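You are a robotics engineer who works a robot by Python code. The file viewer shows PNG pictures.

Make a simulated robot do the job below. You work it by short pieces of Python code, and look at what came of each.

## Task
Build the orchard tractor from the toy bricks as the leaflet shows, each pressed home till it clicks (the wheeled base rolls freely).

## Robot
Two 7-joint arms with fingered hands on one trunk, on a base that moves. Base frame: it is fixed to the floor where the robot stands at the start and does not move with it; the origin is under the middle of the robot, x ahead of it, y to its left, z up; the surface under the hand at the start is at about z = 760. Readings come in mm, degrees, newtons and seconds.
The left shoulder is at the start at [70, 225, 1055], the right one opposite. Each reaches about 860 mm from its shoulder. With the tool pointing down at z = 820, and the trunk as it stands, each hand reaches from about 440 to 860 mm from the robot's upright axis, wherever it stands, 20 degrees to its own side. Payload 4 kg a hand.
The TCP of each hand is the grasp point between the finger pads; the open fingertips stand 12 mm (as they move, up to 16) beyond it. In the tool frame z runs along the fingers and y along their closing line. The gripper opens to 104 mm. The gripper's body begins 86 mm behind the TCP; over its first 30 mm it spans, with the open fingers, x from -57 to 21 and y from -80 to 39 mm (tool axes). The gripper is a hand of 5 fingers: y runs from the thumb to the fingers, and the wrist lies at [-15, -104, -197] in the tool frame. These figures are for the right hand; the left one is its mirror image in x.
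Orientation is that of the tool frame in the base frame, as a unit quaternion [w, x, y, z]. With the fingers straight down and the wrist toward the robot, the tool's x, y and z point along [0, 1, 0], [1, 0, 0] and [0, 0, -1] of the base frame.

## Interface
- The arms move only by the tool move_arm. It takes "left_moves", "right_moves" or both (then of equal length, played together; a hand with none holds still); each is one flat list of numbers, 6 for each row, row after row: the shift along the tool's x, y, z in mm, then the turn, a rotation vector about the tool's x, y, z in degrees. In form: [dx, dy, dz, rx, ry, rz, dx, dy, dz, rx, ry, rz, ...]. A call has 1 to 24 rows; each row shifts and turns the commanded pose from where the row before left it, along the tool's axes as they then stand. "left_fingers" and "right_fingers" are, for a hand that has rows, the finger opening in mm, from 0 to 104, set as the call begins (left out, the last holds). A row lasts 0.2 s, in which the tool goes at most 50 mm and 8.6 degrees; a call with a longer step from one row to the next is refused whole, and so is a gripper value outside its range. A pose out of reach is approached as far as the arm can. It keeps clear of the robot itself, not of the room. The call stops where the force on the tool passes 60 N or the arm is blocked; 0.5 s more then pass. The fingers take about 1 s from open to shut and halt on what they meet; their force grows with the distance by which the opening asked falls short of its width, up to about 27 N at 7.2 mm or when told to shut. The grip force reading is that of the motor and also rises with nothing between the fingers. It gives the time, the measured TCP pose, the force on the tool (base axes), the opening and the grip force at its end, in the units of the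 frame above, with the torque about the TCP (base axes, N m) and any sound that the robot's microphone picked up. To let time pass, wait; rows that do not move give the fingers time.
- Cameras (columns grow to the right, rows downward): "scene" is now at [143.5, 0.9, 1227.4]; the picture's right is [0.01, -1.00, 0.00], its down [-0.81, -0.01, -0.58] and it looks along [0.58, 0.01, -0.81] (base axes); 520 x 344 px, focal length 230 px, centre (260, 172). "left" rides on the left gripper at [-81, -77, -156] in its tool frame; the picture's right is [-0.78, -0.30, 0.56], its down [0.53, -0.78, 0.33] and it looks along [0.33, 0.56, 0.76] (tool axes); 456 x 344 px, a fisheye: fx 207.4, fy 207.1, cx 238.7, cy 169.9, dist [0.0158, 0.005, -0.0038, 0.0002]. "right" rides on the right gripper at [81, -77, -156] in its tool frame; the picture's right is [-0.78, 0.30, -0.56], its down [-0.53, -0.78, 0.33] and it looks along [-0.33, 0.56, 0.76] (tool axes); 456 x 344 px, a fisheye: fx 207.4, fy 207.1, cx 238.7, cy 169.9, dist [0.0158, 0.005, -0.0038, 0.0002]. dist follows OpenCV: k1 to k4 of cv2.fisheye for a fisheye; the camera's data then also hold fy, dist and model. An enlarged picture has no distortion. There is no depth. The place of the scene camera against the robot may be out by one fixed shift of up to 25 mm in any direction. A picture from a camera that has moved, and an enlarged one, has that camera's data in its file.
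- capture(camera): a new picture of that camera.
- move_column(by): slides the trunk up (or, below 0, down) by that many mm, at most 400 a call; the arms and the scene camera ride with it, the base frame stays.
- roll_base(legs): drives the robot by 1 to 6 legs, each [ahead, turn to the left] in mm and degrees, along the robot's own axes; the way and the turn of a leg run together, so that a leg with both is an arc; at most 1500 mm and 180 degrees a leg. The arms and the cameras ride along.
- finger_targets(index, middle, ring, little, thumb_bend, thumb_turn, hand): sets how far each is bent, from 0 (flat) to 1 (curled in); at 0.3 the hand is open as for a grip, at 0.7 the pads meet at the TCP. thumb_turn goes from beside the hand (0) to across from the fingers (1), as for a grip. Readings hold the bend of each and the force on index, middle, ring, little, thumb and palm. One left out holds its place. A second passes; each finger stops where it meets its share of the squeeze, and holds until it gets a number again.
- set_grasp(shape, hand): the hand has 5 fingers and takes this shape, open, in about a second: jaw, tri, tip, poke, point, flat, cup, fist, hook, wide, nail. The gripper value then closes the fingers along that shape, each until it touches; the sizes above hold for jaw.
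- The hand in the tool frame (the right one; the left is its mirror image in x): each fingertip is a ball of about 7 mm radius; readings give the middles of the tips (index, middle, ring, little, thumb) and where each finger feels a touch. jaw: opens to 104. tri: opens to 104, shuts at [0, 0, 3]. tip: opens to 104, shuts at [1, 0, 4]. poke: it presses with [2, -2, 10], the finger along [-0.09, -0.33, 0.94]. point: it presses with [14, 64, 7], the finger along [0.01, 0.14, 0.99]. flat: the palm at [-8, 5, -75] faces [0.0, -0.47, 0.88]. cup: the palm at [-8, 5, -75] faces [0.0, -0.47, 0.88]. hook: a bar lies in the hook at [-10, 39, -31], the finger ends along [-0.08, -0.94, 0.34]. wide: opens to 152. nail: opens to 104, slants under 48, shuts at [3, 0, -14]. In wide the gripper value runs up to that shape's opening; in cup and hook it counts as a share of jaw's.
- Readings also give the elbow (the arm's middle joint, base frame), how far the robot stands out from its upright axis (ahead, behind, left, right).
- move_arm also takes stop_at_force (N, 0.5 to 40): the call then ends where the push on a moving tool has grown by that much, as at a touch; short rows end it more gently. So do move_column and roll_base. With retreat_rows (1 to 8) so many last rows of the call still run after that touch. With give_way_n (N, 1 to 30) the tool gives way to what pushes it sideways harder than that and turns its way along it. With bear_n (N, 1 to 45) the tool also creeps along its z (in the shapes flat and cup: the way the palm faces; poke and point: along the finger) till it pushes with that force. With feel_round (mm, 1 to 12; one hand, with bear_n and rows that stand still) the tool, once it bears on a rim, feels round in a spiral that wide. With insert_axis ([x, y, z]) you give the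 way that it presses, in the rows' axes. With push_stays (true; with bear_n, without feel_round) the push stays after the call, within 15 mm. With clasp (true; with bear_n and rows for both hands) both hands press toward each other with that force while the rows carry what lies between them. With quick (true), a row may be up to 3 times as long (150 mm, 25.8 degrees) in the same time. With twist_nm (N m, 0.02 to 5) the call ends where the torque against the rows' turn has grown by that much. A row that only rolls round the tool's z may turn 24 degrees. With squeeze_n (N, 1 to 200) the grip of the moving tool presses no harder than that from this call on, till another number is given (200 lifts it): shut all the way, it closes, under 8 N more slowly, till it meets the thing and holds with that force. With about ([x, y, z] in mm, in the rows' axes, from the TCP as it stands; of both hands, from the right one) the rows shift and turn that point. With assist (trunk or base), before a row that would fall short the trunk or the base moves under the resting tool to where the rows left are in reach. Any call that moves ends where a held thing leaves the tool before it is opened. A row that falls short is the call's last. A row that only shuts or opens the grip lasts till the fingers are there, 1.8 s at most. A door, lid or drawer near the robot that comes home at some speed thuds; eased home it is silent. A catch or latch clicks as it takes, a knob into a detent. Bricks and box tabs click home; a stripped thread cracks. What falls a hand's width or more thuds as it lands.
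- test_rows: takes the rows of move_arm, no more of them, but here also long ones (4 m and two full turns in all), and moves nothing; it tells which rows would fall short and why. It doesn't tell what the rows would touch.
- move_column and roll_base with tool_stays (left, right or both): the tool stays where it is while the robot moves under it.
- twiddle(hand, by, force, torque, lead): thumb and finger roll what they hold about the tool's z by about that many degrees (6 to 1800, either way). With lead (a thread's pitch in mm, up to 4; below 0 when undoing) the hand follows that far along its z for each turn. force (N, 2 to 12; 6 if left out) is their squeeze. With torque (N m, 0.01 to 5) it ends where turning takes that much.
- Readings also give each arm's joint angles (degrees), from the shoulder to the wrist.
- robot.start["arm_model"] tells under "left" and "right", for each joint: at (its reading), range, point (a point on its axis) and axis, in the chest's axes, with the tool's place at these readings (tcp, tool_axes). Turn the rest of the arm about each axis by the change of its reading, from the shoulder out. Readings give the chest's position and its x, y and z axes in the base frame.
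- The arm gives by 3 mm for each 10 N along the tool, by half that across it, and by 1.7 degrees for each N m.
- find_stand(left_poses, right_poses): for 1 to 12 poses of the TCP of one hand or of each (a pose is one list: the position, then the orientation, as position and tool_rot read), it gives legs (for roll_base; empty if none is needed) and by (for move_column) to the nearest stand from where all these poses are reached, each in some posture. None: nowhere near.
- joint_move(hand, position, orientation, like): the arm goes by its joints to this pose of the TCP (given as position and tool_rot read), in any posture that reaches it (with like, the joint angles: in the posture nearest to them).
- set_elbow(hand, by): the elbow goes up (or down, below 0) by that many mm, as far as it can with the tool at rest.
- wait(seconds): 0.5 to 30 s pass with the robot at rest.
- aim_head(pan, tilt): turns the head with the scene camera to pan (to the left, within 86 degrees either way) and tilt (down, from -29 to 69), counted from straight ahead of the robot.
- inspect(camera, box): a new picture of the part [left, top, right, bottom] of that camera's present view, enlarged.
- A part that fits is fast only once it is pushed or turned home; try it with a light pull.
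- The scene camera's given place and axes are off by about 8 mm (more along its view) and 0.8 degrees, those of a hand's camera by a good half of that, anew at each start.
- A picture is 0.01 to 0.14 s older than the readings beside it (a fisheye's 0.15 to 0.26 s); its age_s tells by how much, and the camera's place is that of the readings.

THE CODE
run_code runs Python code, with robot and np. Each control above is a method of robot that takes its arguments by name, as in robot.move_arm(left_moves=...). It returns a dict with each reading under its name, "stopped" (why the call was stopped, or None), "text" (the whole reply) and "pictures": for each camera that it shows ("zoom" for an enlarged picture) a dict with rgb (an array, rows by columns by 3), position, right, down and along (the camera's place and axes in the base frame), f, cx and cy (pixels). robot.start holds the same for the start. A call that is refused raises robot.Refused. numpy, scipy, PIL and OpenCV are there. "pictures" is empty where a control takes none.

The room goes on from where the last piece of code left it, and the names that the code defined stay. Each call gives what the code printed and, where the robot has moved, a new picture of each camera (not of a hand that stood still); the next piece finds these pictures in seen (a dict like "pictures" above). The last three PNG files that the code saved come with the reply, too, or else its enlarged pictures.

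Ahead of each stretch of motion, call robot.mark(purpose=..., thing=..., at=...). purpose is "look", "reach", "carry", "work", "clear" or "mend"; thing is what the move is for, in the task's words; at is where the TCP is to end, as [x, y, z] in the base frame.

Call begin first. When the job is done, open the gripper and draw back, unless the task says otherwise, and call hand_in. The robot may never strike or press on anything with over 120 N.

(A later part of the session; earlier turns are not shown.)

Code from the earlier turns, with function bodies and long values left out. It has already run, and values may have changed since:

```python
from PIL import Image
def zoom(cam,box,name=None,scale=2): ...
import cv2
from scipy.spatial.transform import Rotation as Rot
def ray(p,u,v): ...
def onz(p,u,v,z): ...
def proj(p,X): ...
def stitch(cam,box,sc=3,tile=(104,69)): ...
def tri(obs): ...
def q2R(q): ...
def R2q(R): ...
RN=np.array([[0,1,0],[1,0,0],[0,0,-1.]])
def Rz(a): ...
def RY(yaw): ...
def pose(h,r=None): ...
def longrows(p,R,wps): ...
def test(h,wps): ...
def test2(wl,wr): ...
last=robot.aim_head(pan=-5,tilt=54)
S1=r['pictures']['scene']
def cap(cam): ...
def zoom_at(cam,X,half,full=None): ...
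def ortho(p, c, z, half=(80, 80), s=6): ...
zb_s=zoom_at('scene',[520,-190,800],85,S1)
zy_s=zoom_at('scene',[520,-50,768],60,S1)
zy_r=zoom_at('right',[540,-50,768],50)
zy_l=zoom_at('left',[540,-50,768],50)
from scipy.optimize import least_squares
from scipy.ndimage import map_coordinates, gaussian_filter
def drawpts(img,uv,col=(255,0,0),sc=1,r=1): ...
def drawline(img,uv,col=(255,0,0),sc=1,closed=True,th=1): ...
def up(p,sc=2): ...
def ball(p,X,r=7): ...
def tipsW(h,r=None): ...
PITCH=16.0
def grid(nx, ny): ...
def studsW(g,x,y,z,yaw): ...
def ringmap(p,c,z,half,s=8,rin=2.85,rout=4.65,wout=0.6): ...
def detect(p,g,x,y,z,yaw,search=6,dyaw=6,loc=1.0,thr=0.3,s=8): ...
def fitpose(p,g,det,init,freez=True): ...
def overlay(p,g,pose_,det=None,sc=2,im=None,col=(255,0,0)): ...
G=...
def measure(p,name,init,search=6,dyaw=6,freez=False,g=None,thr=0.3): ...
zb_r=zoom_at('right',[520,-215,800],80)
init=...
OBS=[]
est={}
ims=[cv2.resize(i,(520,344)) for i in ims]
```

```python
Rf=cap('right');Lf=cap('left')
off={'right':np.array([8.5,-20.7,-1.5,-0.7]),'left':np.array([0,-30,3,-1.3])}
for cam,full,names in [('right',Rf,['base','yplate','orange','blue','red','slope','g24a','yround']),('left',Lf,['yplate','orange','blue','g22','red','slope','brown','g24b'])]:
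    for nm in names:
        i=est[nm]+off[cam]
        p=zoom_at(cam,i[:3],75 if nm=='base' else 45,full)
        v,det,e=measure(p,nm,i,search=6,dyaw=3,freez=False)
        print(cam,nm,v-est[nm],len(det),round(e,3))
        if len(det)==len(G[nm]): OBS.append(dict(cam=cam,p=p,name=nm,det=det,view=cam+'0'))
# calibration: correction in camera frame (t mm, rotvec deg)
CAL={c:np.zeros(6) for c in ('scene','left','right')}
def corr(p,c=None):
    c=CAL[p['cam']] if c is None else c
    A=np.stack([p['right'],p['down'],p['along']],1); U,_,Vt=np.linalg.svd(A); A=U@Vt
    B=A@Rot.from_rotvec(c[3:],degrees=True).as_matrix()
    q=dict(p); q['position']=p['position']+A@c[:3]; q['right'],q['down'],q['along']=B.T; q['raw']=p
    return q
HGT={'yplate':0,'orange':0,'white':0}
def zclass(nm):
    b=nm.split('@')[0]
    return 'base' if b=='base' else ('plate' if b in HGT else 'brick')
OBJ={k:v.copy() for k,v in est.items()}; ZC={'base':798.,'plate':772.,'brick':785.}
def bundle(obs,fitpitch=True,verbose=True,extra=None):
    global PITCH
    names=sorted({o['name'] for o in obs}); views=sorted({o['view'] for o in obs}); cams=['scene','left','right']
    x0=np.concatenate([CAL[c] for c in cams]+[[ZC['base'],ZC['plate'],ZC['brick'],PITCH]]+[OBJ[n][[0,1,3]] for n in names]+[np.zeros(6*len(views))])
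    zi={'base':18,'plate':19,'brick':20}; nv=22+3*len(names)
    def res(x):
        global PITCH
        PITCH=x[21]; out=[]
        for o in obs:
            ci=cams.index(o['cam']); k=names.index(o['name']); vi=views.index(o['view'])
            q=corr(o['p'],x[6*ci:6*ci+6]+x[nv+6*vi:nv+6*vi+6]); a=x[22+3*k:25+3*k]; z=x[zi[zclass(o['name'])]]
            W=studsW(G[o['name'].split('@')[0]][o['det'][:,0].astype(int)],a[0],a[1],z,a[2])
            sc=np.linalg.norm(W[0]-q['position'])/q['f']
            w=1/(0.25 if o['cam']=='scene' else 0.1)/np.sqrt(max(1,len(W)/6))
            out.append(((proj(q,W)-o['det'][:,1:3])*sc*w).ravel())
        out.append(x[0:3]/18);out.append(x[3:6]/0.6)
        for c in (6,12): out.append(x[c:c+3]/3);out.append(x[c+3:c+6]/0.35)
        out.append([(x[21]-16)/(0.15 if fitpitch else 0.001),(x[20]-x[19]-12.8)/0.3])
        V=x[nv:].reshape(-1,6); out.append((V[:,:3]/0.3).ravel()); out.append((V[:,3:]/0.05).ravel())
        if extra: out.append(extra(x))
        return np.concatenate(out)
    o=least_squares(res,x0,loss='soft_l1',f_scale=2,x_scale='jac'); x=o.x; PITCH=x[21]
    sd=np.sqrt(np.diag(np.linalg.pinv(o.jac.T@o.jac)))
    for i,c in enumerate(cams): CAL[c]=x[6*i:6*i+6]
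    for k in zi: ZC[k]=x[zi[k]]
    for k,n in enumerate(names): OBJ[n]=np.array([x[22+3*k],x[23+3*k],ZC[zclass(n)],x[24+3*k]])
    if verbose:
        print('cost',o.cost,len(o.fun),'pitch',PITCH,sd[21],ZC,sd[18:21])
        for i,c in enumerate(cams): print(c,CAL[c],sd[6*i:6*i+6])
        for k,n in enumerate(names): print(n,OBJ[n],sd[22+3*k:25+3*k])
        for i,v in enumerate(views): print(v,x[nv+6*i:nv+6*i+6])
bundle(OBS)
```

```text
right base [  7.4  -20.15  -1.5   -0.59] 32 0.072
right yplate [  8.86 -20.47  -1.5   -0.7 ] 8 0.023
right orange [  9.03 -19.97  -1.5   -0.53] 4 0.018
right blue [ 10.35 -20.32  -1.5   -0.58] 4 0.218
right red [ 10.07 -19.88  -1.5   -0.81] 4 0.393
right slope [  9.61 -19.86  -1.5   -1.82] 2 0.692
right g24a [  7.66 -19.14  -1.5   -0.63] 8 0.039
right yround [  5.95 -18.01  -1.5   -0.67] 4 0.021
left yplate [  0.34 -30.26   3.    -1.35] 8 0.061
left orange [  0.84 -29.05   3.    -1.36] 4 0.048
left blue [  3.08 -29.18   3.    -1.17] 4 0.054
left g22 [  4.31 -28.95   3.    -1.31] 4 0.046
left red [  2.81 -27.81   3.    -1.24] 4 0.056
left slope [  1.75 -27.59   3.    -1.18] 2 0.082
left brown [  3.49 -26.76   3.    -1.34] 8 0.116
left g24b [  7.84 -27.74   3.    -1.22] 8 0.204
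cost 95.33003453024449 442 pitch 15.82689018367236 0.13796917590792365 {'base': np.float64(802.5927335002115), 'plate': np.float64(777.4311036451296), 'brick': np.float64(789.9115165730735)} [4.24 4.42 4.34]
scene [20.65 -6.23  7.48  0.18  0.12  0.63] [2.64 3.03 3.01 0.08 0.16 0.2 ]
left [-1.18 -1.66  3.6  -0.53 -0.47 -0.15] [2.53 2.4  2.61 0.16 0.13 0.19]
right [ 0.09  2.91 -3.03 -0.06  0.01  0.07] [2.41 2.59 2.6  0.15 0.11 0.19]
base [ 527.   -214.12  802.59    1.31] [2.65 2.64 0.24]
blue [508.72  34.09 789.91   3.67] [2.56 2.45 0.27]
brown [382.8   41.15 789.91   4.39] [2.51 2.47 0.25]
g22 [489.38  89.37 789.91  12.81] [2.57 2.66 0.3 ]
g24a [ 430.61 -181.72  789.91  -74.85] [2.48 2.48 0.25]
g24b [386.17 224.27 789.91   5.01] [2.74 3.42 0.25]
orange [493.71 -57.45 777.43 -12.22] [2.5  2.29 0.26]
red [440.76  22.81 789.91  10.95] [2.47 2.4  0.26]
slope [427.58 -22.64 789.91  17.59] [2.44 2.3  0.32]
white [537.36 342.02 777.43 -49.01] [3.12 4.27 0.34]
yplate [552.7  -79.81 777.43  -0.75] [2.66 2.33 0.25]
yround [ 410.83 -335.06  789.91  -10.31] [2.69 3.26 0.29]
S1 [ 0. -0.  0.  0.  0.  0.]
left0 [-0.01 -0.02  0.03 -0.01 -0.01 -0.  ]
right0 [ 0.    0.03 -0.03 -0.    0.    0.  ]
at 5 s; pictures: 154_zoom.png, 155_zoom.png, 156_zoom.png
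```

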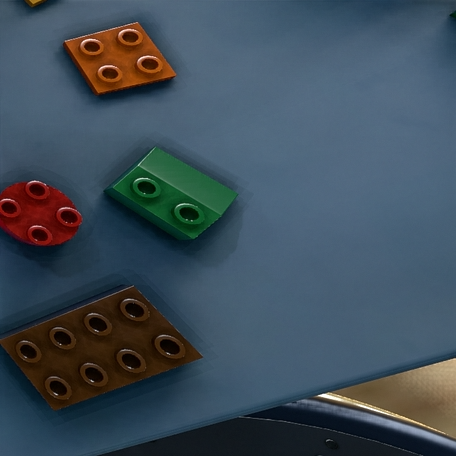

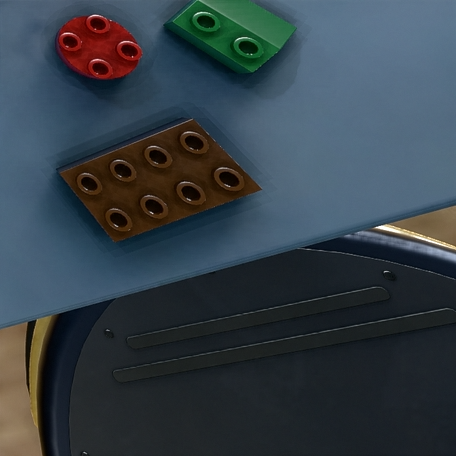

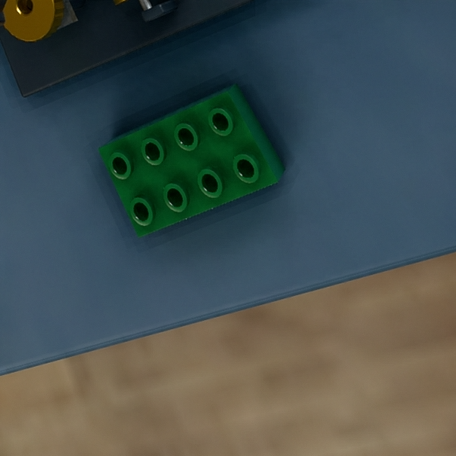

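```python
OBS=[o for o in OBS if not (o['cam']=='right' and o['name'] in('blue','red','slope'))]
bundle(OBS,verbose=False); print(PITCH,ZC,OBJ['yplate'])
from scipy.spatial.transform import Slerp
def path(p,R,wps,vmax=42,wmax=7.5,blend=25,n=None):
    P=[p]+[np.array(w[0],float) for w in wps]; Rs=[R]+[w[1] for w in wps]
    seg=[max(np.linalg.norm(P[i+1]-P[i])/vmax,np.degrees(Rot.from_matrix(Rs[i].T@Rs[i+1]).magnitude())/wmax,1e-3) for i in range(len(wps))]
    s=np.r_[0,np.cumsum(seg)]; L=s[-1]
    N=n or (int(np.ceil(L))+(2 if L>1.5 else (1 if L>0.4 else 0)))
    N=max(N,1)
    w=np.ones(N)
    if N>=4: w[0]=w[-1]=0.35; w[1]=w[-2]=min(1,0.75 if N>4 else 1)
    elif N==3: w[0]=w[-1]=0.6
    u=np.r_[0,np.cumsum(w)]/w.sum()*L
    # dense path with rounded corners
    t=np.linspace(0,L,400); D=np.stack([np.interp(t,s,[q[k] for q in P]) for k in range(3)],1)
    if len(wps)>1 and blend>0:
        from scipy.ndimage import uniform_filter1d
        m=int(min(150,2*blend/vmax/L*400))//2*2+1
        E=np.vstack([2*D[0]-D[m:0:-1],D,2*D[-1]-D[-2:-m-2:-1]]); D=uniform_filter1d(E,m,axis=0)[m:-m]
    sl=Slerp(s,Rot.from_matrix(Rs))
    return [(np.array([np.interp(x,t,D[:,k]) for k in range(3)]),sl(min(x,L)).as_matrix()) for x in u[1:]]
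def show(r,h):
    P,R=pose(h,r); e=Rot.from_matrix(R@RN.T).as_euler('xyz',degrees=True)
    print(f"t={r['t']} {h} P={P} rpy={e} F={r[h+'_wrist_force']} T={r[h+'_torque']} gap={r[h+'_finger_gap']} grip={r[h+'_gripper_force']} ff={r[h+'_finger forces']} stopped={r['stopped']}")
    known=('t:','left_','right_','trunk','robot x','stands','chest','head')
    for l in r['text'].split('\n'):
        if not l.startswith(known) or 'touch' in l: print('   ',l)
def go(h,wps,fingers=None,vmax=42,wmax=7.5,blend=25,n=None,tail=0,**kw):
    global last
    p,R=pose(h); rows=longrows(p,R,path(p,R,wps,vmax,wmax,blend,n))+[0.]*6*tail
    a={h+'_moves':rows}
    if fingers is not None: a[h+'_fingers']=float(fingers)
    last=robot.move_arm(**a,**kw); show(last,h); return last
def rel(h,rows,fingers=None,**kw):
    global last
    a={h+'_moves':[float(x) for x in np.ravel(rows)]}
    if fingers is not None: a[h+'_fingers']=float(fingers)
    last=robot.move_arm(**a,**kw); show(last,h); return last
o=OBJ['yplate']; tgt=[o[0],o[1],815]
robot.mark(purpose='reach',thing='yellow 2x4 plate',at=[float(x) for x in tgt])
last=robot.set_grasp(shape='tri',hand='right'); show(last,'right'); print(last['right_fingertips'])
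go('right',[([o[0]-8,o[1]-25,880],RY(o[3])),(tgt,RY(o[3]))],fingers=46)
print(last['right_fingertips']); print(last['text'])
```

```text
15.929816158147503 {'base': np.float64(799.8176680569389), 'plate': np.float64(774.4191105782018), 'brick': np.float64(787.0531196838234)} [553.91 -79.71 774.42  -0.79]
t=6.4 right P=[ 517.6 -304.7 1012.2] rpy=[0. 0. 0.] F=[0.9, -0.4, 0.3] T=[-0.01, 0.01, 0.0] gap=102.1 grip=0.0 ff=[0.0, 0.0, 0.0, 0.0, 0.0, 0.0] stopped=None
[[8.3, 58.0, 2.7], [-9.1, 59.2, 4.5], [-25.4, -6.7, -52.3], [-37.0, -10.2, -55.7], [0.8, -58.3, 2.3]]
t=8.9 right P=[551.7 -79.3 816.7] rpy=[ 0.24  0.24 -0.65] F=[0.0, 1.0, -0.3] T=[0.01, -0.01, 0.02] gap=46.8 grip=0.1 ff=[0.0, 0.1, 0.0, 0.0, 0.0, 0.0] stopped=None
    right joints allow a turn about the tool's z of: [110.0, -220.0]
[[9.4, 29.9, 3.4], [-8.4, 29.0, 3.2], [-25.8, -6.2, -54.6], [-37.4, -8.3, -61.3], [-0.3, -30.8, 2.8]]
t: 8.9
left_position: [514.0, 163.5, 1040.1]
left_tool_rot: [-0.001, 0.707, 0.707, 0.001]
left_wrist_force: [0.1, -0.5, 0.3]
left_torque: [-0.02, 0.0, -0.03]
left_finger_gap: 103.7
left_gripper_force: 0.1
left_shape: jaw
left_bend: [0.3, 0.3, 0.3, 0.3, 0.3, 0.97]
left_finger forces: [0.1, 0.0, 0.1, 0.0, 0.0, 0.0]
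left_fingertips: [[-7.1, 57.4, 3.4], [10.8, 59.3, 4.3], [28.3, 58.8, -0.2], [42.7, 56.6, -18.3], [-0.7, -58.7, 1.9]]
left_joint angles: [83.0, 35.9, -45.0, 112.9, 61.5, -115.0, 56.5]
left_elbow: [345.1, 407.9, 1037.1]
right_position: [551.7, -79.3, 816.7]
right_tool_rot: [-0.003, 0.711, 0.703, 0.0]
right_wrist_force: [0.0, 1.0, -0.3]
right_torque: [0.01, -0.01, 0.02]
right_finger_gap: 46.8
right_gripper_force: 0.1
right_shape: tri
right_bend: [0.52, 0.52, 0.95, 0.96, 0.51, 1.0]
right_finger forces: [0.0, 0.1, 0.0, 0.0, 0.0, 0.0]
right_fingertips: [[9.4, 29.9, 3.4], [-8.4, 29.0, 3.2], [-25.8, -6.2, -54.6], [-37.4, -8.3, -61.3], [-0.3, -30.8, 2.8]]
right_joint angles: [59.8, 27.9, -61.0, 109.5, 33.4, -95.6, 63.3]
right_elbow: [334.1, -363.9, 914.3]
right joints allow a turn about the tool's z of: [110.0, -220.0]
trunk travel left (down, up): [-550.0, 390.0]
robot x, y, heading: [-3.1, -4.2, 0.1]
stands out: [617.0, 270.0, 485.0, 437.0]
chest position: [1.0, 0.8, 1056.3]
chest axes: [[1.0, 0.0, -0.0002], [0.0, 1.0, 0.0], [0.0002, 0.0, 1.0]]
head pan, tilt: [-5.0, 53.9]
at 9 s; pictures: scene, right
```

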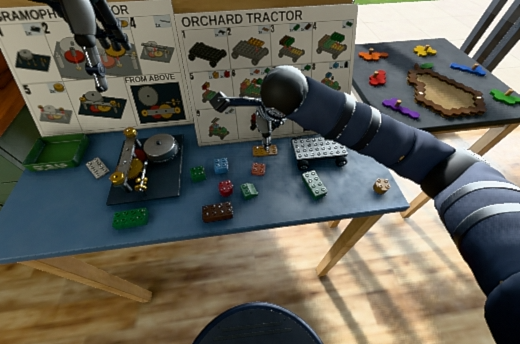

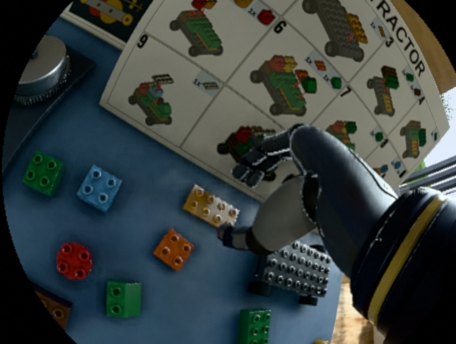

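```python
def look(cam,name,init=None,half=None,search=4,dyaw=3,full=None,freez=False,g=None,thr=0.45,view=None,key=None):
    b=name.split('@')[0]
    init=OBJ[name] if init is None else np.array(init,float)
    full=corr(dict(full or cap(cam),cam=cam))
    p=zoom_at(cam,init[:3],half or (60 if b=='base' else (36 if len(G[b])>4 else 24)),full); q=corr(p)
    v,det,e=measure(q,b,init,search=search,dyaw=dyaw,freez=freez,g=g,thr=thr)
    print(cam,name,v,None if v is None else v-init,len(det),round(e,3))
    if view and v is not None: OBS.append(dict(cam=cam,p=p,name=key or name,det=det,view=view))
    return v,det,q
def sheet(ims,name='a1.png',cols=3,w=500):
    ims=[cv2.resize(i,(w,int(w*i.shape[0]/i.shape[1])),interpolation=cv2.INTER_AREA) for i in ims]
    H=max(i.shape[0] for i in ims); ims=[np.pad(i,((0,H-i.shape[0]),(0,0),(0,0))) for i in ims]
    while len(ims)%cols and len(ims)>cols: ims.append(ims[0]*0)
    Image.fromarray(np.vstack([np.hstack(ims[k:k+cols]) for k in range(0,len(ims),cols)])).save(name)
f=cap('right'); ims=[]
for nm in ['yplate','orange','blue','g22','red','slope','base']:
    v,det,q=look('right',nm,full=f,view='right1',search=5)
    ims.append(overlay(q,G[nm],v,det))
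sheet(ims,cols=4,w=400)
bundle(OBS)
```

```text
right yplate [554.36 -75.96 774.42  -0.63] [0.44 3.76 0.   0.16] 7 0.194
right orange [495.9  -53.77 774.42 -12.36] [ 1.4   3.4   0.   -0.12] 4 0.162
right blue [510.69  36.75 787.05   3.39] [ 1.04  1.72  0.   -0.25] 4 0.208
right g22 [491.69  91.65 787.05  12.48] [ 1.55  0.88  0.   -0.31] 4 0.315
right red [443.51  25.73 787.05  10.86] [ 2.41  1.97  0.   -0.2 ] 4 0.277
right slope [430.44 -19.15 787.05  19.09] [2.68 2.8  0.   0.46] 2 0.221
right base [ 525.59 -216.61  799.82    1.34] [-2.38 -1.63  0.    0.05] 10 0.474
cost 722.1331881824794 498 pitch 16.01063377187368 0.03994767884141669 {'base': np.float64(801.3247488853073), 'plate': np.float64(770.7827769465748), 'brick': np.float64(784.0866780956795)} [2.51 2.53 2.51]
scene [24.62  0.58  6.57  1.01 -0.57 -0.38] [2.75 2.47 2.5  0.11 0.16 0.18]
left [-2.17  0.75  3.54 -1.11 -1.46 -1.48] [2.35 2.23 2.46 0.16 0.13 0.18]
right [ 1.9   2.03 -1.74  1.16 -0.11 -0.42] [2.29 2.36 2.37 0.17 0.22 0.23]
base [ 535.28 -213.6   801.32    2.14] [2.5  2.37 0.23]
blue [513.28  38.95 784.09   5.32] [2.34 2.33 0.26]
brown [385.47  42.56 784.09   6.07] [2.35 2.34 0.23]
g22 [492.01  94.55 784.09  14.53] [2.36 2.34 0.25]
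g24a [ 438.17 -182.09  784.09  -73.92] [2.44 2.36 0.23]
g24b [383.4  228.14 784.09   6.69] [2.51 2.41 0.24]
orange [500.85 -54.28 770.78 -10.8 ] [2.36 2.32 0.25]
red [444.74  25.53 784.09  12.8 ] [2.34 2.32 0.25]
slope [432.75 -20.8  784.09  20.34] [2.34 2.33 0.35]
white [536.54 352.93 770.78 -47.59] [2.68 2.6  0.33]
yplate [561.66 -75.52 770.78   0.68] [2.39 2.35 0.23]
yround [ 420.5  -337.74  784.09   -9.55] [2.66 2.48 0.28]
S1 [ 0.01  0.    0.    0.01 -0.   -0.  ]
left0 [-0.02  0.01  0.03 -0.01 -0.01 -0.01]
right0 [-0.53  0.85  0.29  0.1   0.33  0.23]
right1 [ 0.58 -0.76 -0.31 -0.07 -0.47 -0.7 ]
at 9 s; pictures: a1.png
```

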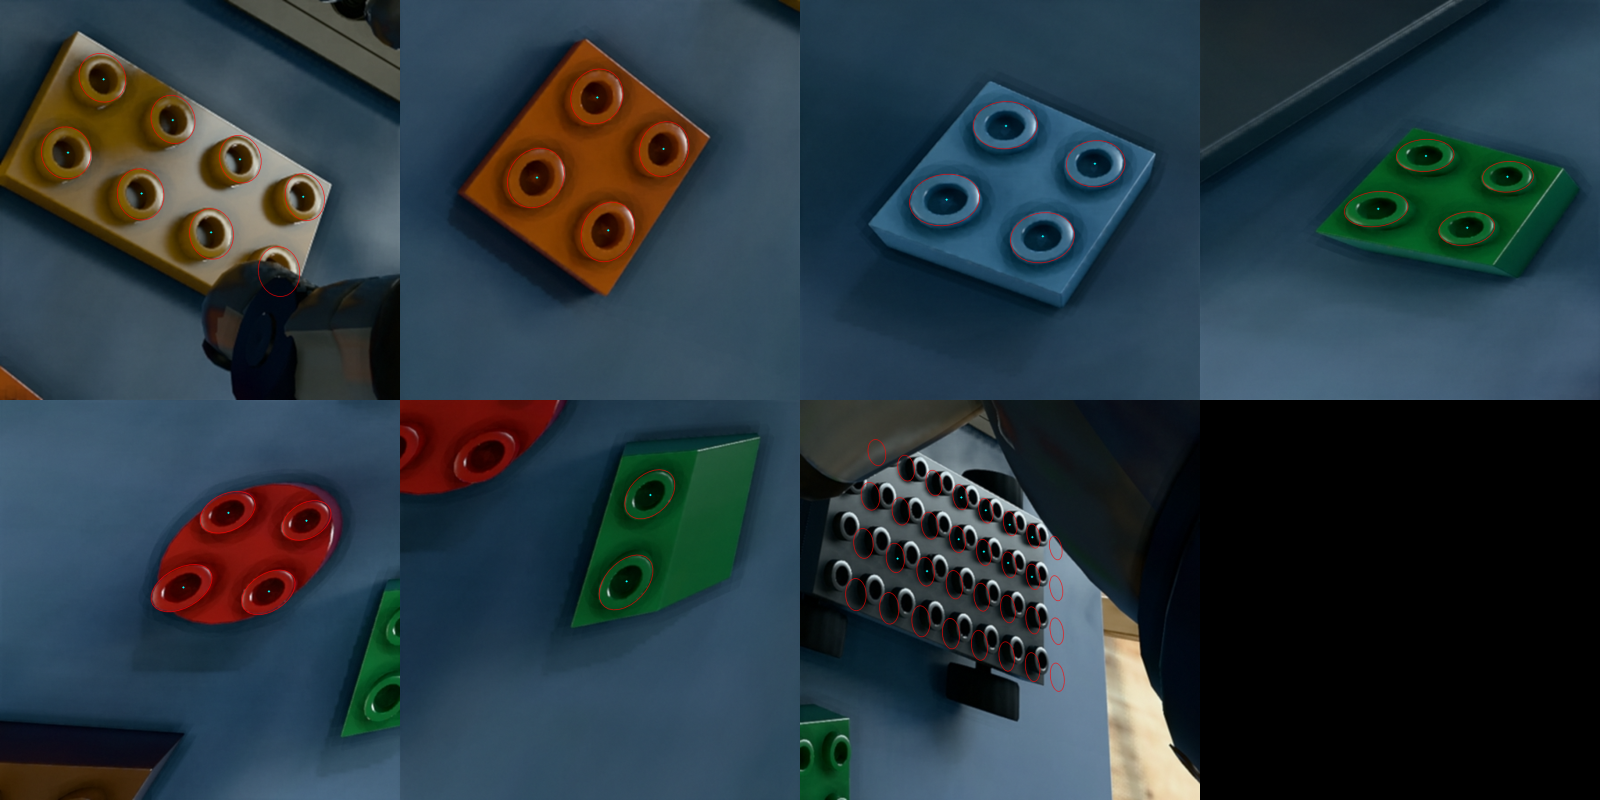

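```python
OBS=[o for o in OBS if not (o['view']=='right1' and o['name']=='base')]
bundle(OBS)
v,det,q=look('right','base',full=f,search=4)
sheet([overlay(q,G['base'],v,det)],w=900)
```

```text
cost 27.41888004553828 478 pitch 16.153166092694935 0.02718266791002321 {'base': np.float64(794.0761445762574), 'plate': np.float64(768.2942541996229), 'brick': np.float64(781.0412190433616)} [2.6 2.6 2.6]
scene [19.1  -1.74  3.73  0.18  0.27  0.83] [2.77 2.62 2.64 0.09 0.11 0.12]
left [-3.33 -0.42  4.91 -0.34 -0.47  0.04] [2.71 2.26 2.68 0.11 0.11 0.12]
right [ 1.85  5.07 -1.98 -0.22  0.13  0.24] [2.32 2.83 2.5  0.11 0.06 0.11]
base [ 528.51 -217.62  794.08    1.06] [2.66 2.57 0.14]
blue [510.96  35.84 781.04   3.37] [2.61 2.54 0.19]
brown [382.4   43.7  781.04   4.13] [2.62 2.55 0.15]
g22 [491.5   92.48 781.04  12.49] [2.62 2.54 0.17]
g24a [ 430.24 -184.1   781.04  -75.12] [2.65 2.56 0.15]
g24b [386.66 230.73 781.04   4.76] [2.67 2.58 0.16]
orange [495.23 -57.52 768.29 -12.48] [2.62 2.54 0.16]
red [441.48  24.71 781.04  10.82] [2.62 2.54 0.17]
slope [427.76 -21.58 781.04  18.47] [2.62 2.54 0.24]
white [541.61 350.3  768.29 -49.26] [2.73 2.64 0.27]
yplate [555.37 -80.62 768.29  -1.  ] [2.63 2.55 0.14]
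yround [ 409.33 -340.62  781.04  -10.57] [2.74 2.61 0.21]
S1 [ 0. -0.  0.  0.  0.  0.]
left0 [-0.03 -0.    0.04 -0.01 -0.01  0.  ]
right0 [0.01 0.13 0.27 0.01 0.   0.01]
right1 [ 0.01 -0.09 -0.3  -0.01  0.   -0.  ]
right base [ 528.51 -217.36  794.08    1.07] [0.   0.26 0.   0.  ] 30 0.107
at 9 s; pictures: a1.png
```

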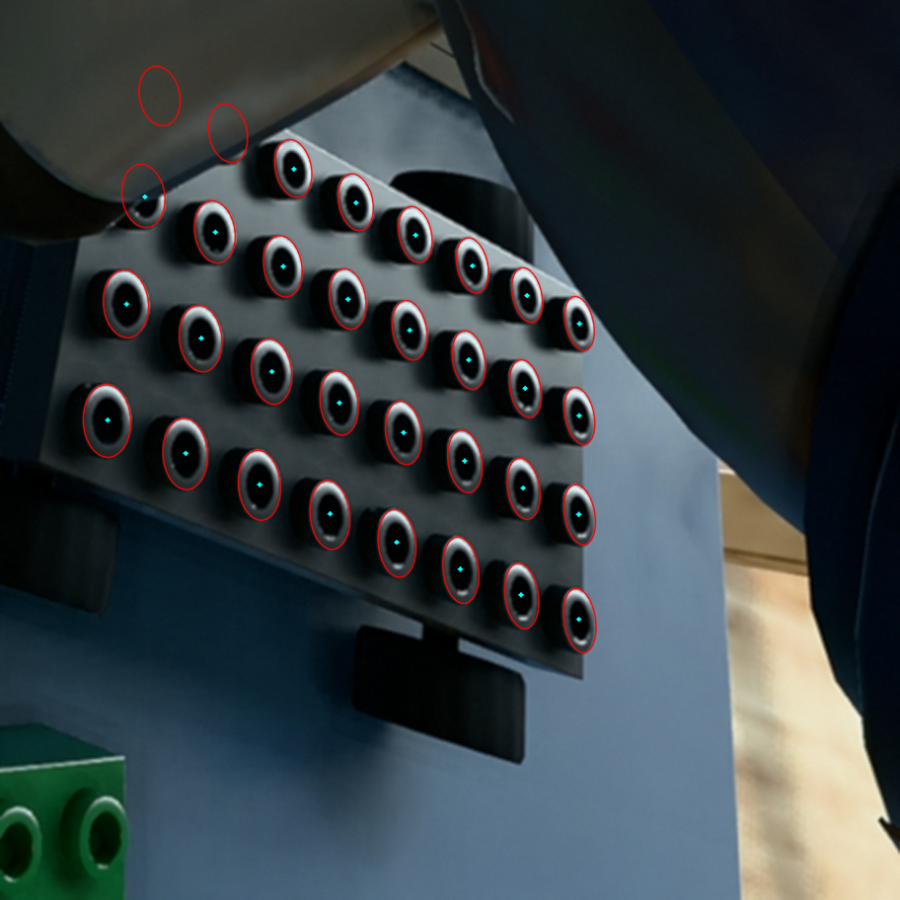

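```python
OBS.append(dict(cam='right',p=q['raw'],name='base',det=det[det[:,3]>0.8],view='right1'))
o=OBJ['yplate']
robot.mark(purpose='reach',thing='yellow 2x4 plate',at=[float(o[0]),float(o[1]),770.])
go('right',[([o[0],o[1]-0.3,779],RY(o[3]))],vmax=25)
f=cap('right'); v,det,q=look('right','yplate',full=f,view='right2',half=45)
im=overlay(q,G['yplate'],v,det)
for X in tipsW('right')[[0,1,4]]: drawline(im,ball(q,X),(0,255,0),2)
p=corr(zoom_at('scene',o[:3],40)); im2=up(p,2)
for X in tipsW('right')[[0,1,4]]: drawline(im2,ball(p,X),(0,255,0),2)
sheet([im,im2],w=800)
```

```text
t=10.1 right P=[556.6 -81.7 780. ] rpy=[-0.32 -0.65 -0.97] F=[-1.7, 1.0, 2.3] T=[-0.05, -0.12, 0.02] gap=45.8 grip=0.0 ff=[0.1, 2.9, 0.0, 0.0, 0.1, 0.0] stopped=None
    right_touch: [-, [-7.9, 50.1, -2.4], -, -, -]
    right joints allow a turn about the tool's z of: [120.0, -220.0]
right yplate [554.99 -83.76 768.29  -1.  ] [-0.38 -3.14  0.    0.01] 8 0.121
at 10 s; pictures: scene, right, a1.png
```

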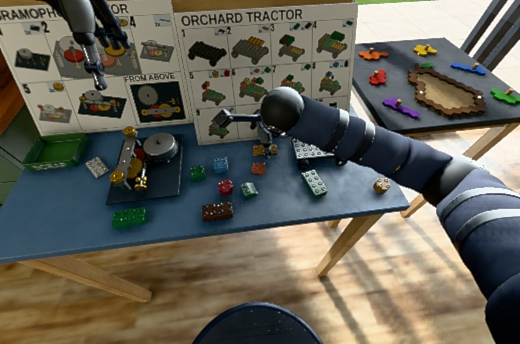

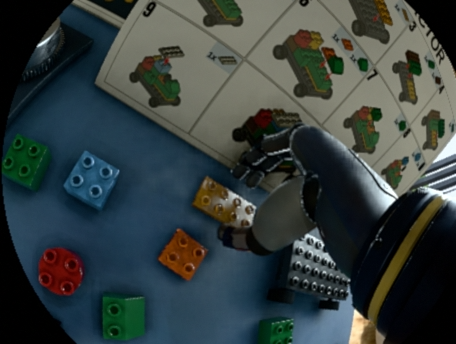

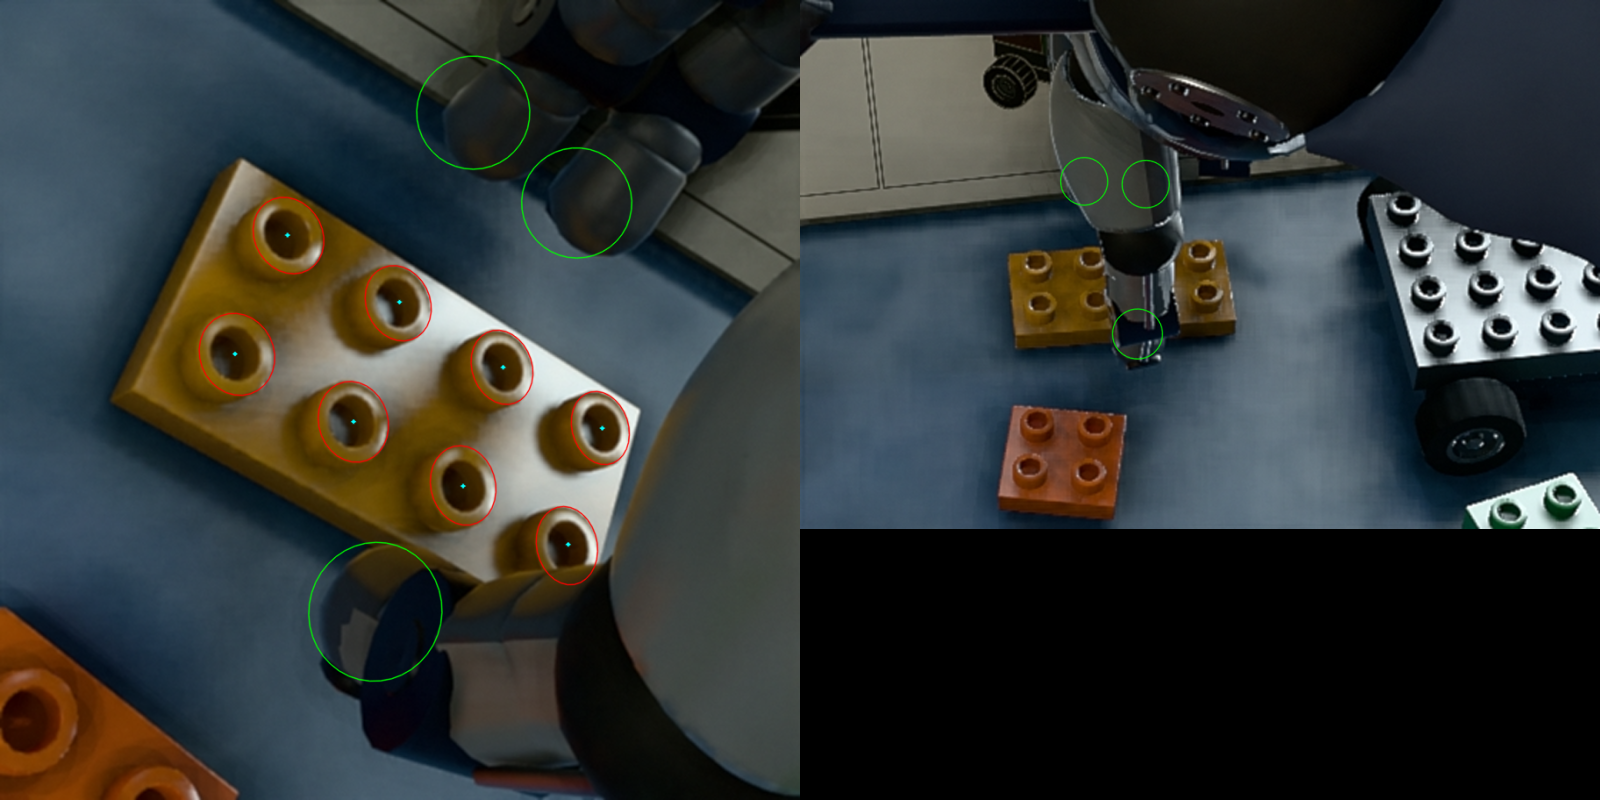

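```python
f2=cap('right')
print(f['position'],f2['position'],f['along'],f2['along'])
for nm in ['yplate','orange','blue','red','slope','g22']:
    v,det,q=look('right',nm,full=f2,search=5,freez=True)
v,det,q=look('scene','yplate',search=5,freez=False)
v,det,q=look('scene','orange',search=5,freez=False)
v,det,q=look('left','yplate',search=5,freez=False)
print(last['right_fingertips'],last['right_joint angles'],last['chest position'])
```

```text
[478.7   1.1 933.2] [478.7   1.1 933.2] [ 0.56 -0.35 -0.75] [ 0.56 -0.35 -0.75]
right yplate [554.19 -83.03 769.81  -0.94] [-1.18 -2.42  1.51  0.06] 8 0.089
right orange [494.16 -59.99 769.21 -12.36] [-1.06 -2.48  0.92  0.12] 4 0.041
right blue [509.92  33.3  781.91   3.34] [-1.04 -2.54  0.87 -0.02] 4 0.018
right red [440.5   22.14 782.01  10.75] [-0.98 -2.58  0.97 -0.07] 4 0.025
right slope [426.67 -24.08 781.6   18.37] [-1.08 -2.5   0.56 -0.1 ] 2 0.0
right g22 [490.47  89.36 782.54  12.4 ] [-1.03 -3.12  1.5  -0.1 ] 4 0.114
scene yplate [555.38 -80.49 768.29  -0.9 ] [0.01 0.13 0.   0.1 ] 6 0.084
scene orange [495.17 -57.36 768.29 -12.22] [-0.06  0.16  0.    0.26] 4 0.042
left yplate [555.34 -80.57 768.29  -1.03] [-0.03  0.05  0.   -0.03] 6 0.028
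[[9.4, 29.9, 3.4], [-8.8, 27.9, 4.3], [-25.8, -6.2, -54.6], [-37.4, -8.3, -61.3], [-0.3, -30.8, 2.8]] [57.3, 28.7, -64.3, 107.8, 29.7, -91.0, 64.7] [0.1, 0.6, 1053.4]
at 10 s; pictures: 183_zoom.png, 185_zoom.png, 187_zoom.png
```

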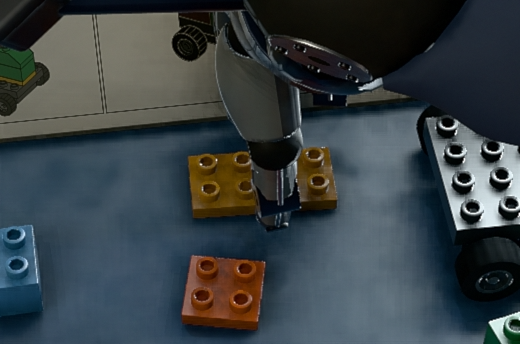

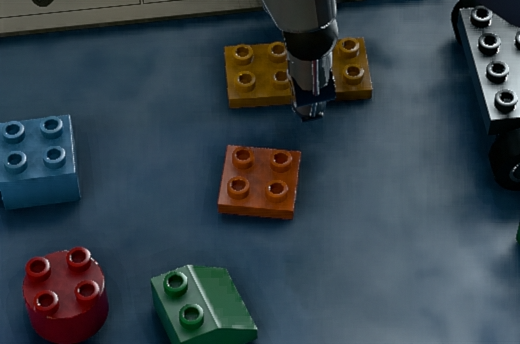

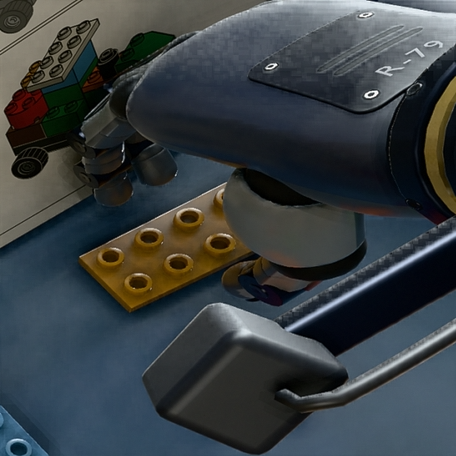

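```python
robot.mark(purpose='reach',thing='yellow 2x4 plate',at=[547.,-81.,770.])
rel('right',[[0,-3.5,0.5,0,0,0]]+[[0,-1.3,2,0,0,0]]*5+[[0,0,1.5,0,0,0]]*3,stop_at_force=3)
print(last['right_fingertips'])
f=cap('right'); v,det,q=look('right','yplate',full=f,half=45,freez=True,search=6)
look('right','orange',full=f,view='right3');look('right','blue',full=f,view='right3');look('right','red',full=f,view='right3')
im=overlay(q,G['yplate'],v,det)
for X in tipsW('right')[[0,1,4]]: drawline(im,ball(q,X),(0,255,0),2)
p=corr(zoom_at('left',o[:3],45)); im2=up(p,2)
sheet([im,im2],w=800)
```

```text
t=11.9 right P=[548.9 -80.6 770.7] rpy=[-0.32 -0.49 -0.97] F=[0.1, 0.2, 0.6] T=[-0.03, -0.02, 0.03] gap=46.9 grip=0.1 ff=[0.0, 0.3, 0.1, 0.0, 0.1, 0.0] stopped=stopped in row 7 (right hand): the force on the tool changed by as much as was asked; the commanded pose now lies on the row's line, as far along as the tool got
    right_touch: [-, [-13.0, 29.3, 12.5], -, -, -]
    right joints allow a turn about the tool's z of: [110.0, -220.0]
    stopped in row 7 (right hand): the force on the tool changed by as much as was asked; the commanded pose now lies on the row's line, as far along as the tool got
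[[9.4, 29.9, 3.4], [-7.7, 30.5, 4.1], [-25.8, -6.2, -54.6], [-37.4, -8.3, -61.3], [-0.3, -30.8, 2.8]]
right yplate [553.8  -82.64 771.12  -0.85] [-1.56 -2.02  2.83  0.15] 8 0.063
right orange [493.98 -60.42 768.29 -12.34] [-1.25 -2.9   0.    0.15] 4 0.135
right blue [509.98  34.42 781.04   3.56] [-0.99 -1.42  0.    0.2 ] 4 0.227
right red [439.24  23.04 781.04  11.09] [-2.24 -1.67  0.    0.27] 4 0.409
at 12 s; pictures: scene, right, a1.png
```

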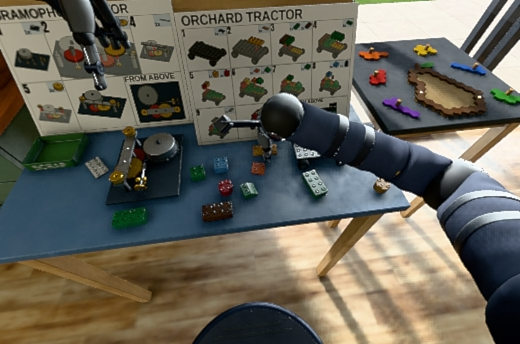

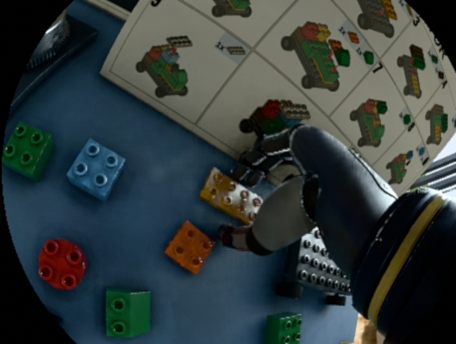

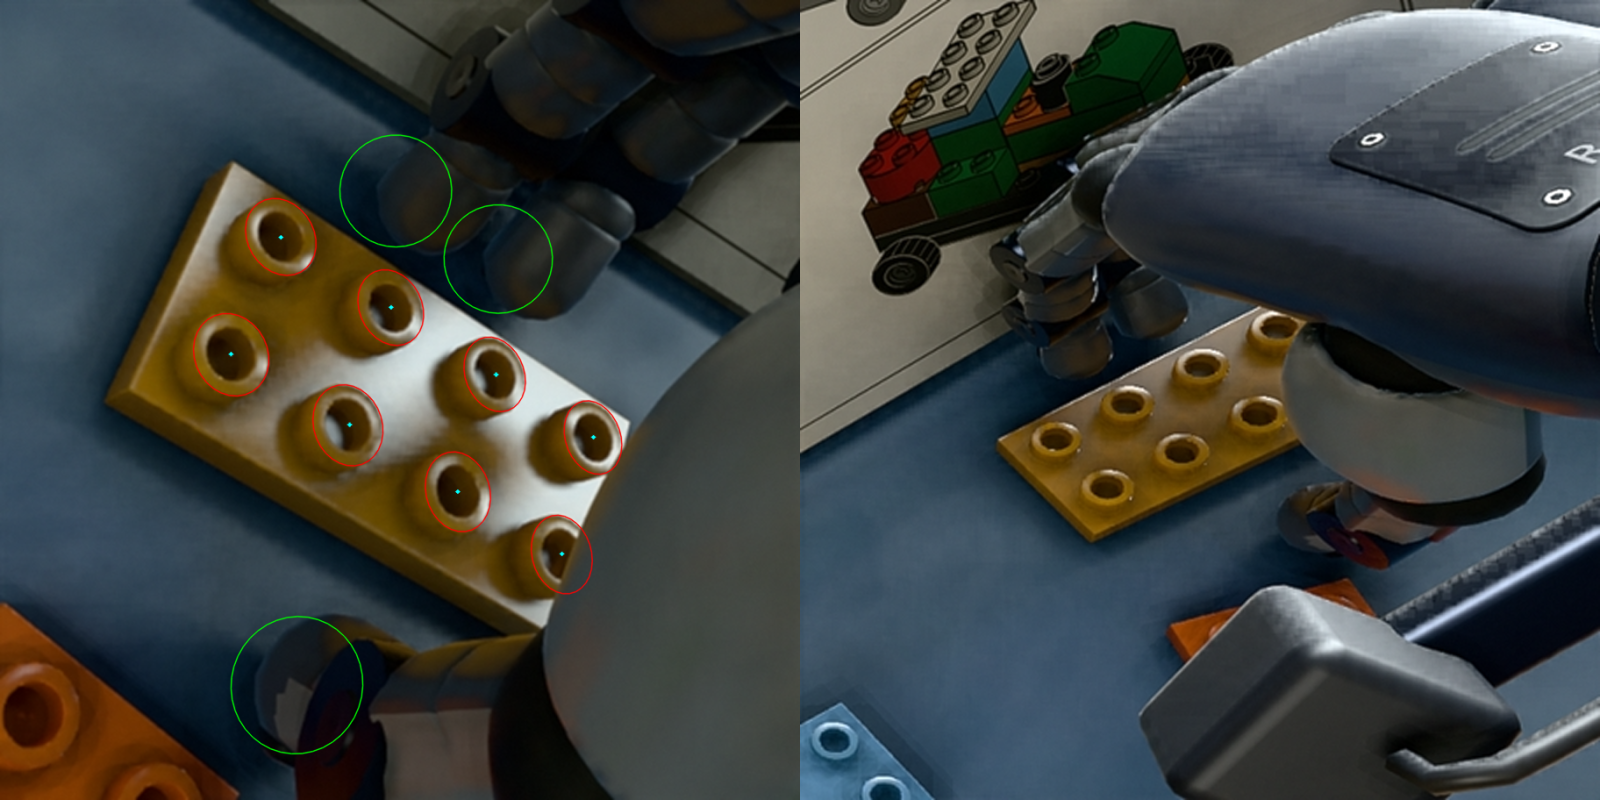

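```python
robot.mark(purpose='reach',thing='yellow 2x4 plate',at=[550.,-81.,771.5])
rel('right',[[0,1,-0.8,0,0,0],[0]*6,[0]*6],fingers=20,squeeze_n=10)
print(last['right_fingertips'])
def fit6(p,g,det,init):
    k=det[:,0].astype(int); Gm=np.c_[g*PITCH,np.zeros(len(g))]
    sc=np.linalg.norm(np.array(init[:3])-p['position'])/p['f']
    def W(v): return v[:3]+Gm@Rot.from_euler('xyz',v[3:],degrees=True).as_matrix().T
    o=least_squares(lambda v:((proj(p,W(v)[k])-det[:,1:3])*sc).ravel(),np.r_[init[:3],0,0,init[3]],loss='soft_l1',f_scale=0.05)
    return o.x,float(np.sqrt((o.fun**2).mean()))
f=cap('right'); v,det,q=look('right','yplate',init=[551,-82.6,771,-1],full=f,half=45,freez=True,search=6)
print(fit6(q,G['yplate'],det[det[:,3]>0.8],v)); P,R=pose('right'); print('in tool',R.T@(v[:3]-P))
im=overlay(q,G['yplate'],v,det)
for X in tipsW('right')[[0,1,4]]: drawline(im,ball(q,X),(0,255,0),2)
p=corr(zoom_at('left',o[:3],45)); im2=up(p,2)
sheet([im,im2],w=800)
```

```text
t=12.9 right P=[548.4 -81.8 774.1] rpy=[-0.32 -0.33 -1.13] F=[-0.6, 0.0, 2.5] T=[-0.03, 0.03, 0.01] gap=28.0 grip=5.1 ff=[1.4, 1.2, 0.0, 0.0, 3.9, 0.0] stopped=None
    right_touch: [[8.9, 14.2, 7.4], [-8.4, 13.7, 6.6], -, -, [-0.1, -18.1, 6.7]]
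    right joints allow a turn about the tool's z of: [110.0, -220.0]
[[9.7, 17.7, 4.2], [-9.1, 17.9, 3.0], [-24.2, -7.2, -58.3], [-35.6, -8.3, -64.6], [-0.8, -22.6, 2.7]]
right yplate [547.44 -82.63 771.01  -0.87] [-3.56 -0.03  0.01  0.13] 7 0.066
(array([547.48, -82.65, 770.96,   0.01,  -0.55,  -0.81]), 0.06117084237353707)
in tool [-0.83 -0.96  3.09]
at 13 s; pictures: scene, right, a1.png
```

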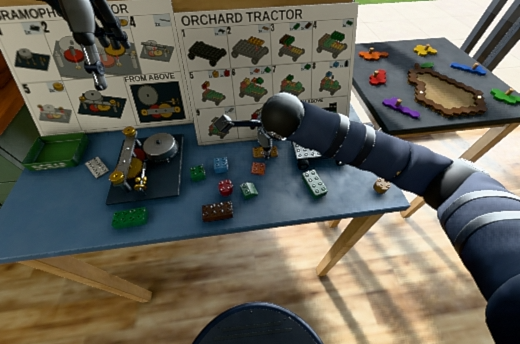

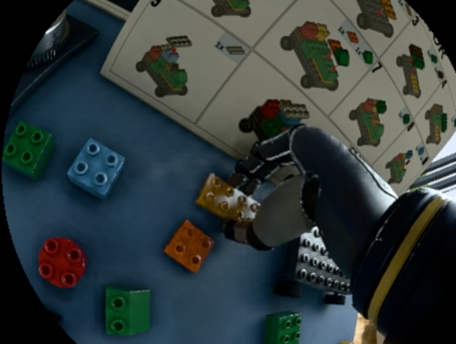

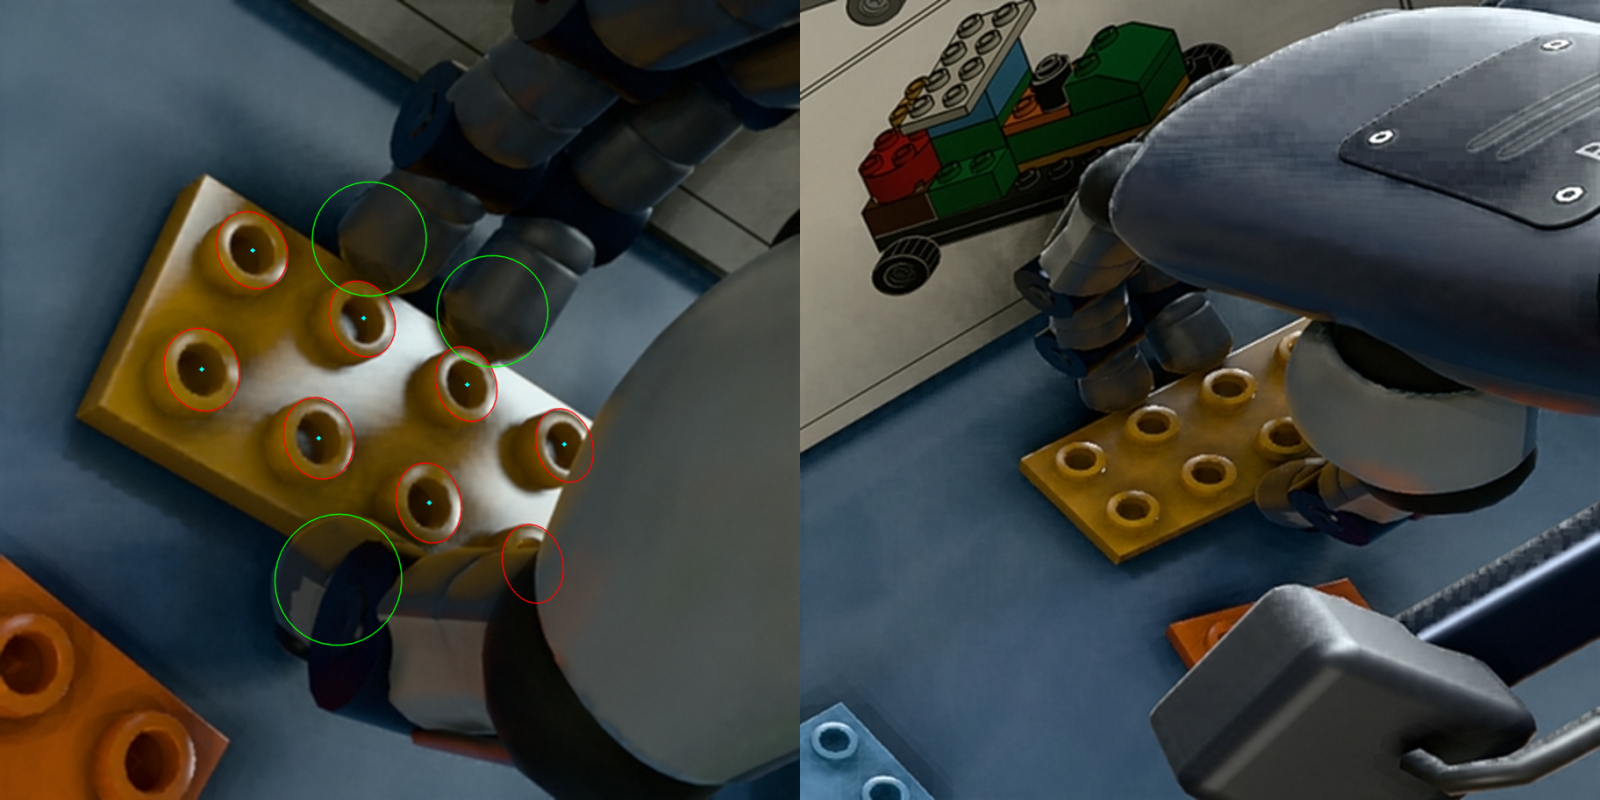

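```python
robot.mark(purpose='mend',thing='yellow 2x4 plate',at=[549.,-81.,770.5])
rel('right',[[0,-0.5,0,0,0,0],[0,0,1.7,0,0,0]],fingers=37)
print(last['right_fingertips'])
rel('right',[[0]*6,[0]*6],fingers=20,squeeze_n=10)
print(last['right_fingertips'])
f=cap('right'); v,det,q=look('right','yplate',init=[548,-82.6,771,-1],full=f,half=45,freez=True,search=6)
print(fit6(q,G['yplate'],det[det[:,3]>0.8],v)); P,R=pose('right'); print('in tool',R.T@(v[:3]-P))
im=overlay(q,G['yplate'],v,det)
p=corr(zoom_at('left',o[:3],45)); im2=up(p,2)
sheet([im,im2],w=600)
```

```text
t=14.4 right P=[548.1 -82.6 771.7] rpy=[-0.24 -0.41 -1.13] F=[0.3, 0.8, 3.0] T=[0.02, 0.09, 0.0] gap=37.0 grip=0.1 ff=[0.1, 0.1, 0.1, 0.0, 3.2, 0.0] stopped=None
    right_touch: [-, -, -, -, [3.3, -29.4, 12.0]]
    right joints allow a turn about the tool's z of: [110.0, -220.0]
[[8.8, 25.5, 3.7], [-9.0, 26.1, 3.4], [-24.8, -6.8, -55.8], [-37.4, -8.6, -61.9], [0.0, -25.4, 3.2]]
t=15.7 right P=[548.1 -80.8 773.2] rpy=[-0.32 -0.49 -0.97] F=[-0.6, 0.5, 4.1] T=[0.04, 0.02, 0.03] gap=25.6 grip=5.6 ff=[2.7, 2.1, 0.0, 0.1, 5.7, 0.0] stopped=None
    right_touch: [[9.0, 13.7, 6.5], [-8.8, 15.5, 7.4], -, -, [0.5, -16.9, 5.6]]
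    right joints allow a turn about the tool's z of: [110.0, -220.0]
[[9.1, 18.3, 3.6], [-9.1, 19.0, 4.0], [-24.3, -6.9, -58.8], [-36.3, -8.2, -65.1], [-0.3, -22.7, 3.1]]
right yplate [547.4  -82.57 769.93   0.09] [-0.6   0.03 -1.07  1.09] 7 0.066
(array([547.6 , -82.81, 769.54,  -0.79,  -0.2 ,  -0.29]), 0.02704602868794362)
in tool [-1.76 -0.69  3.27]
at 16 s; pictures: scene, a1.png
```

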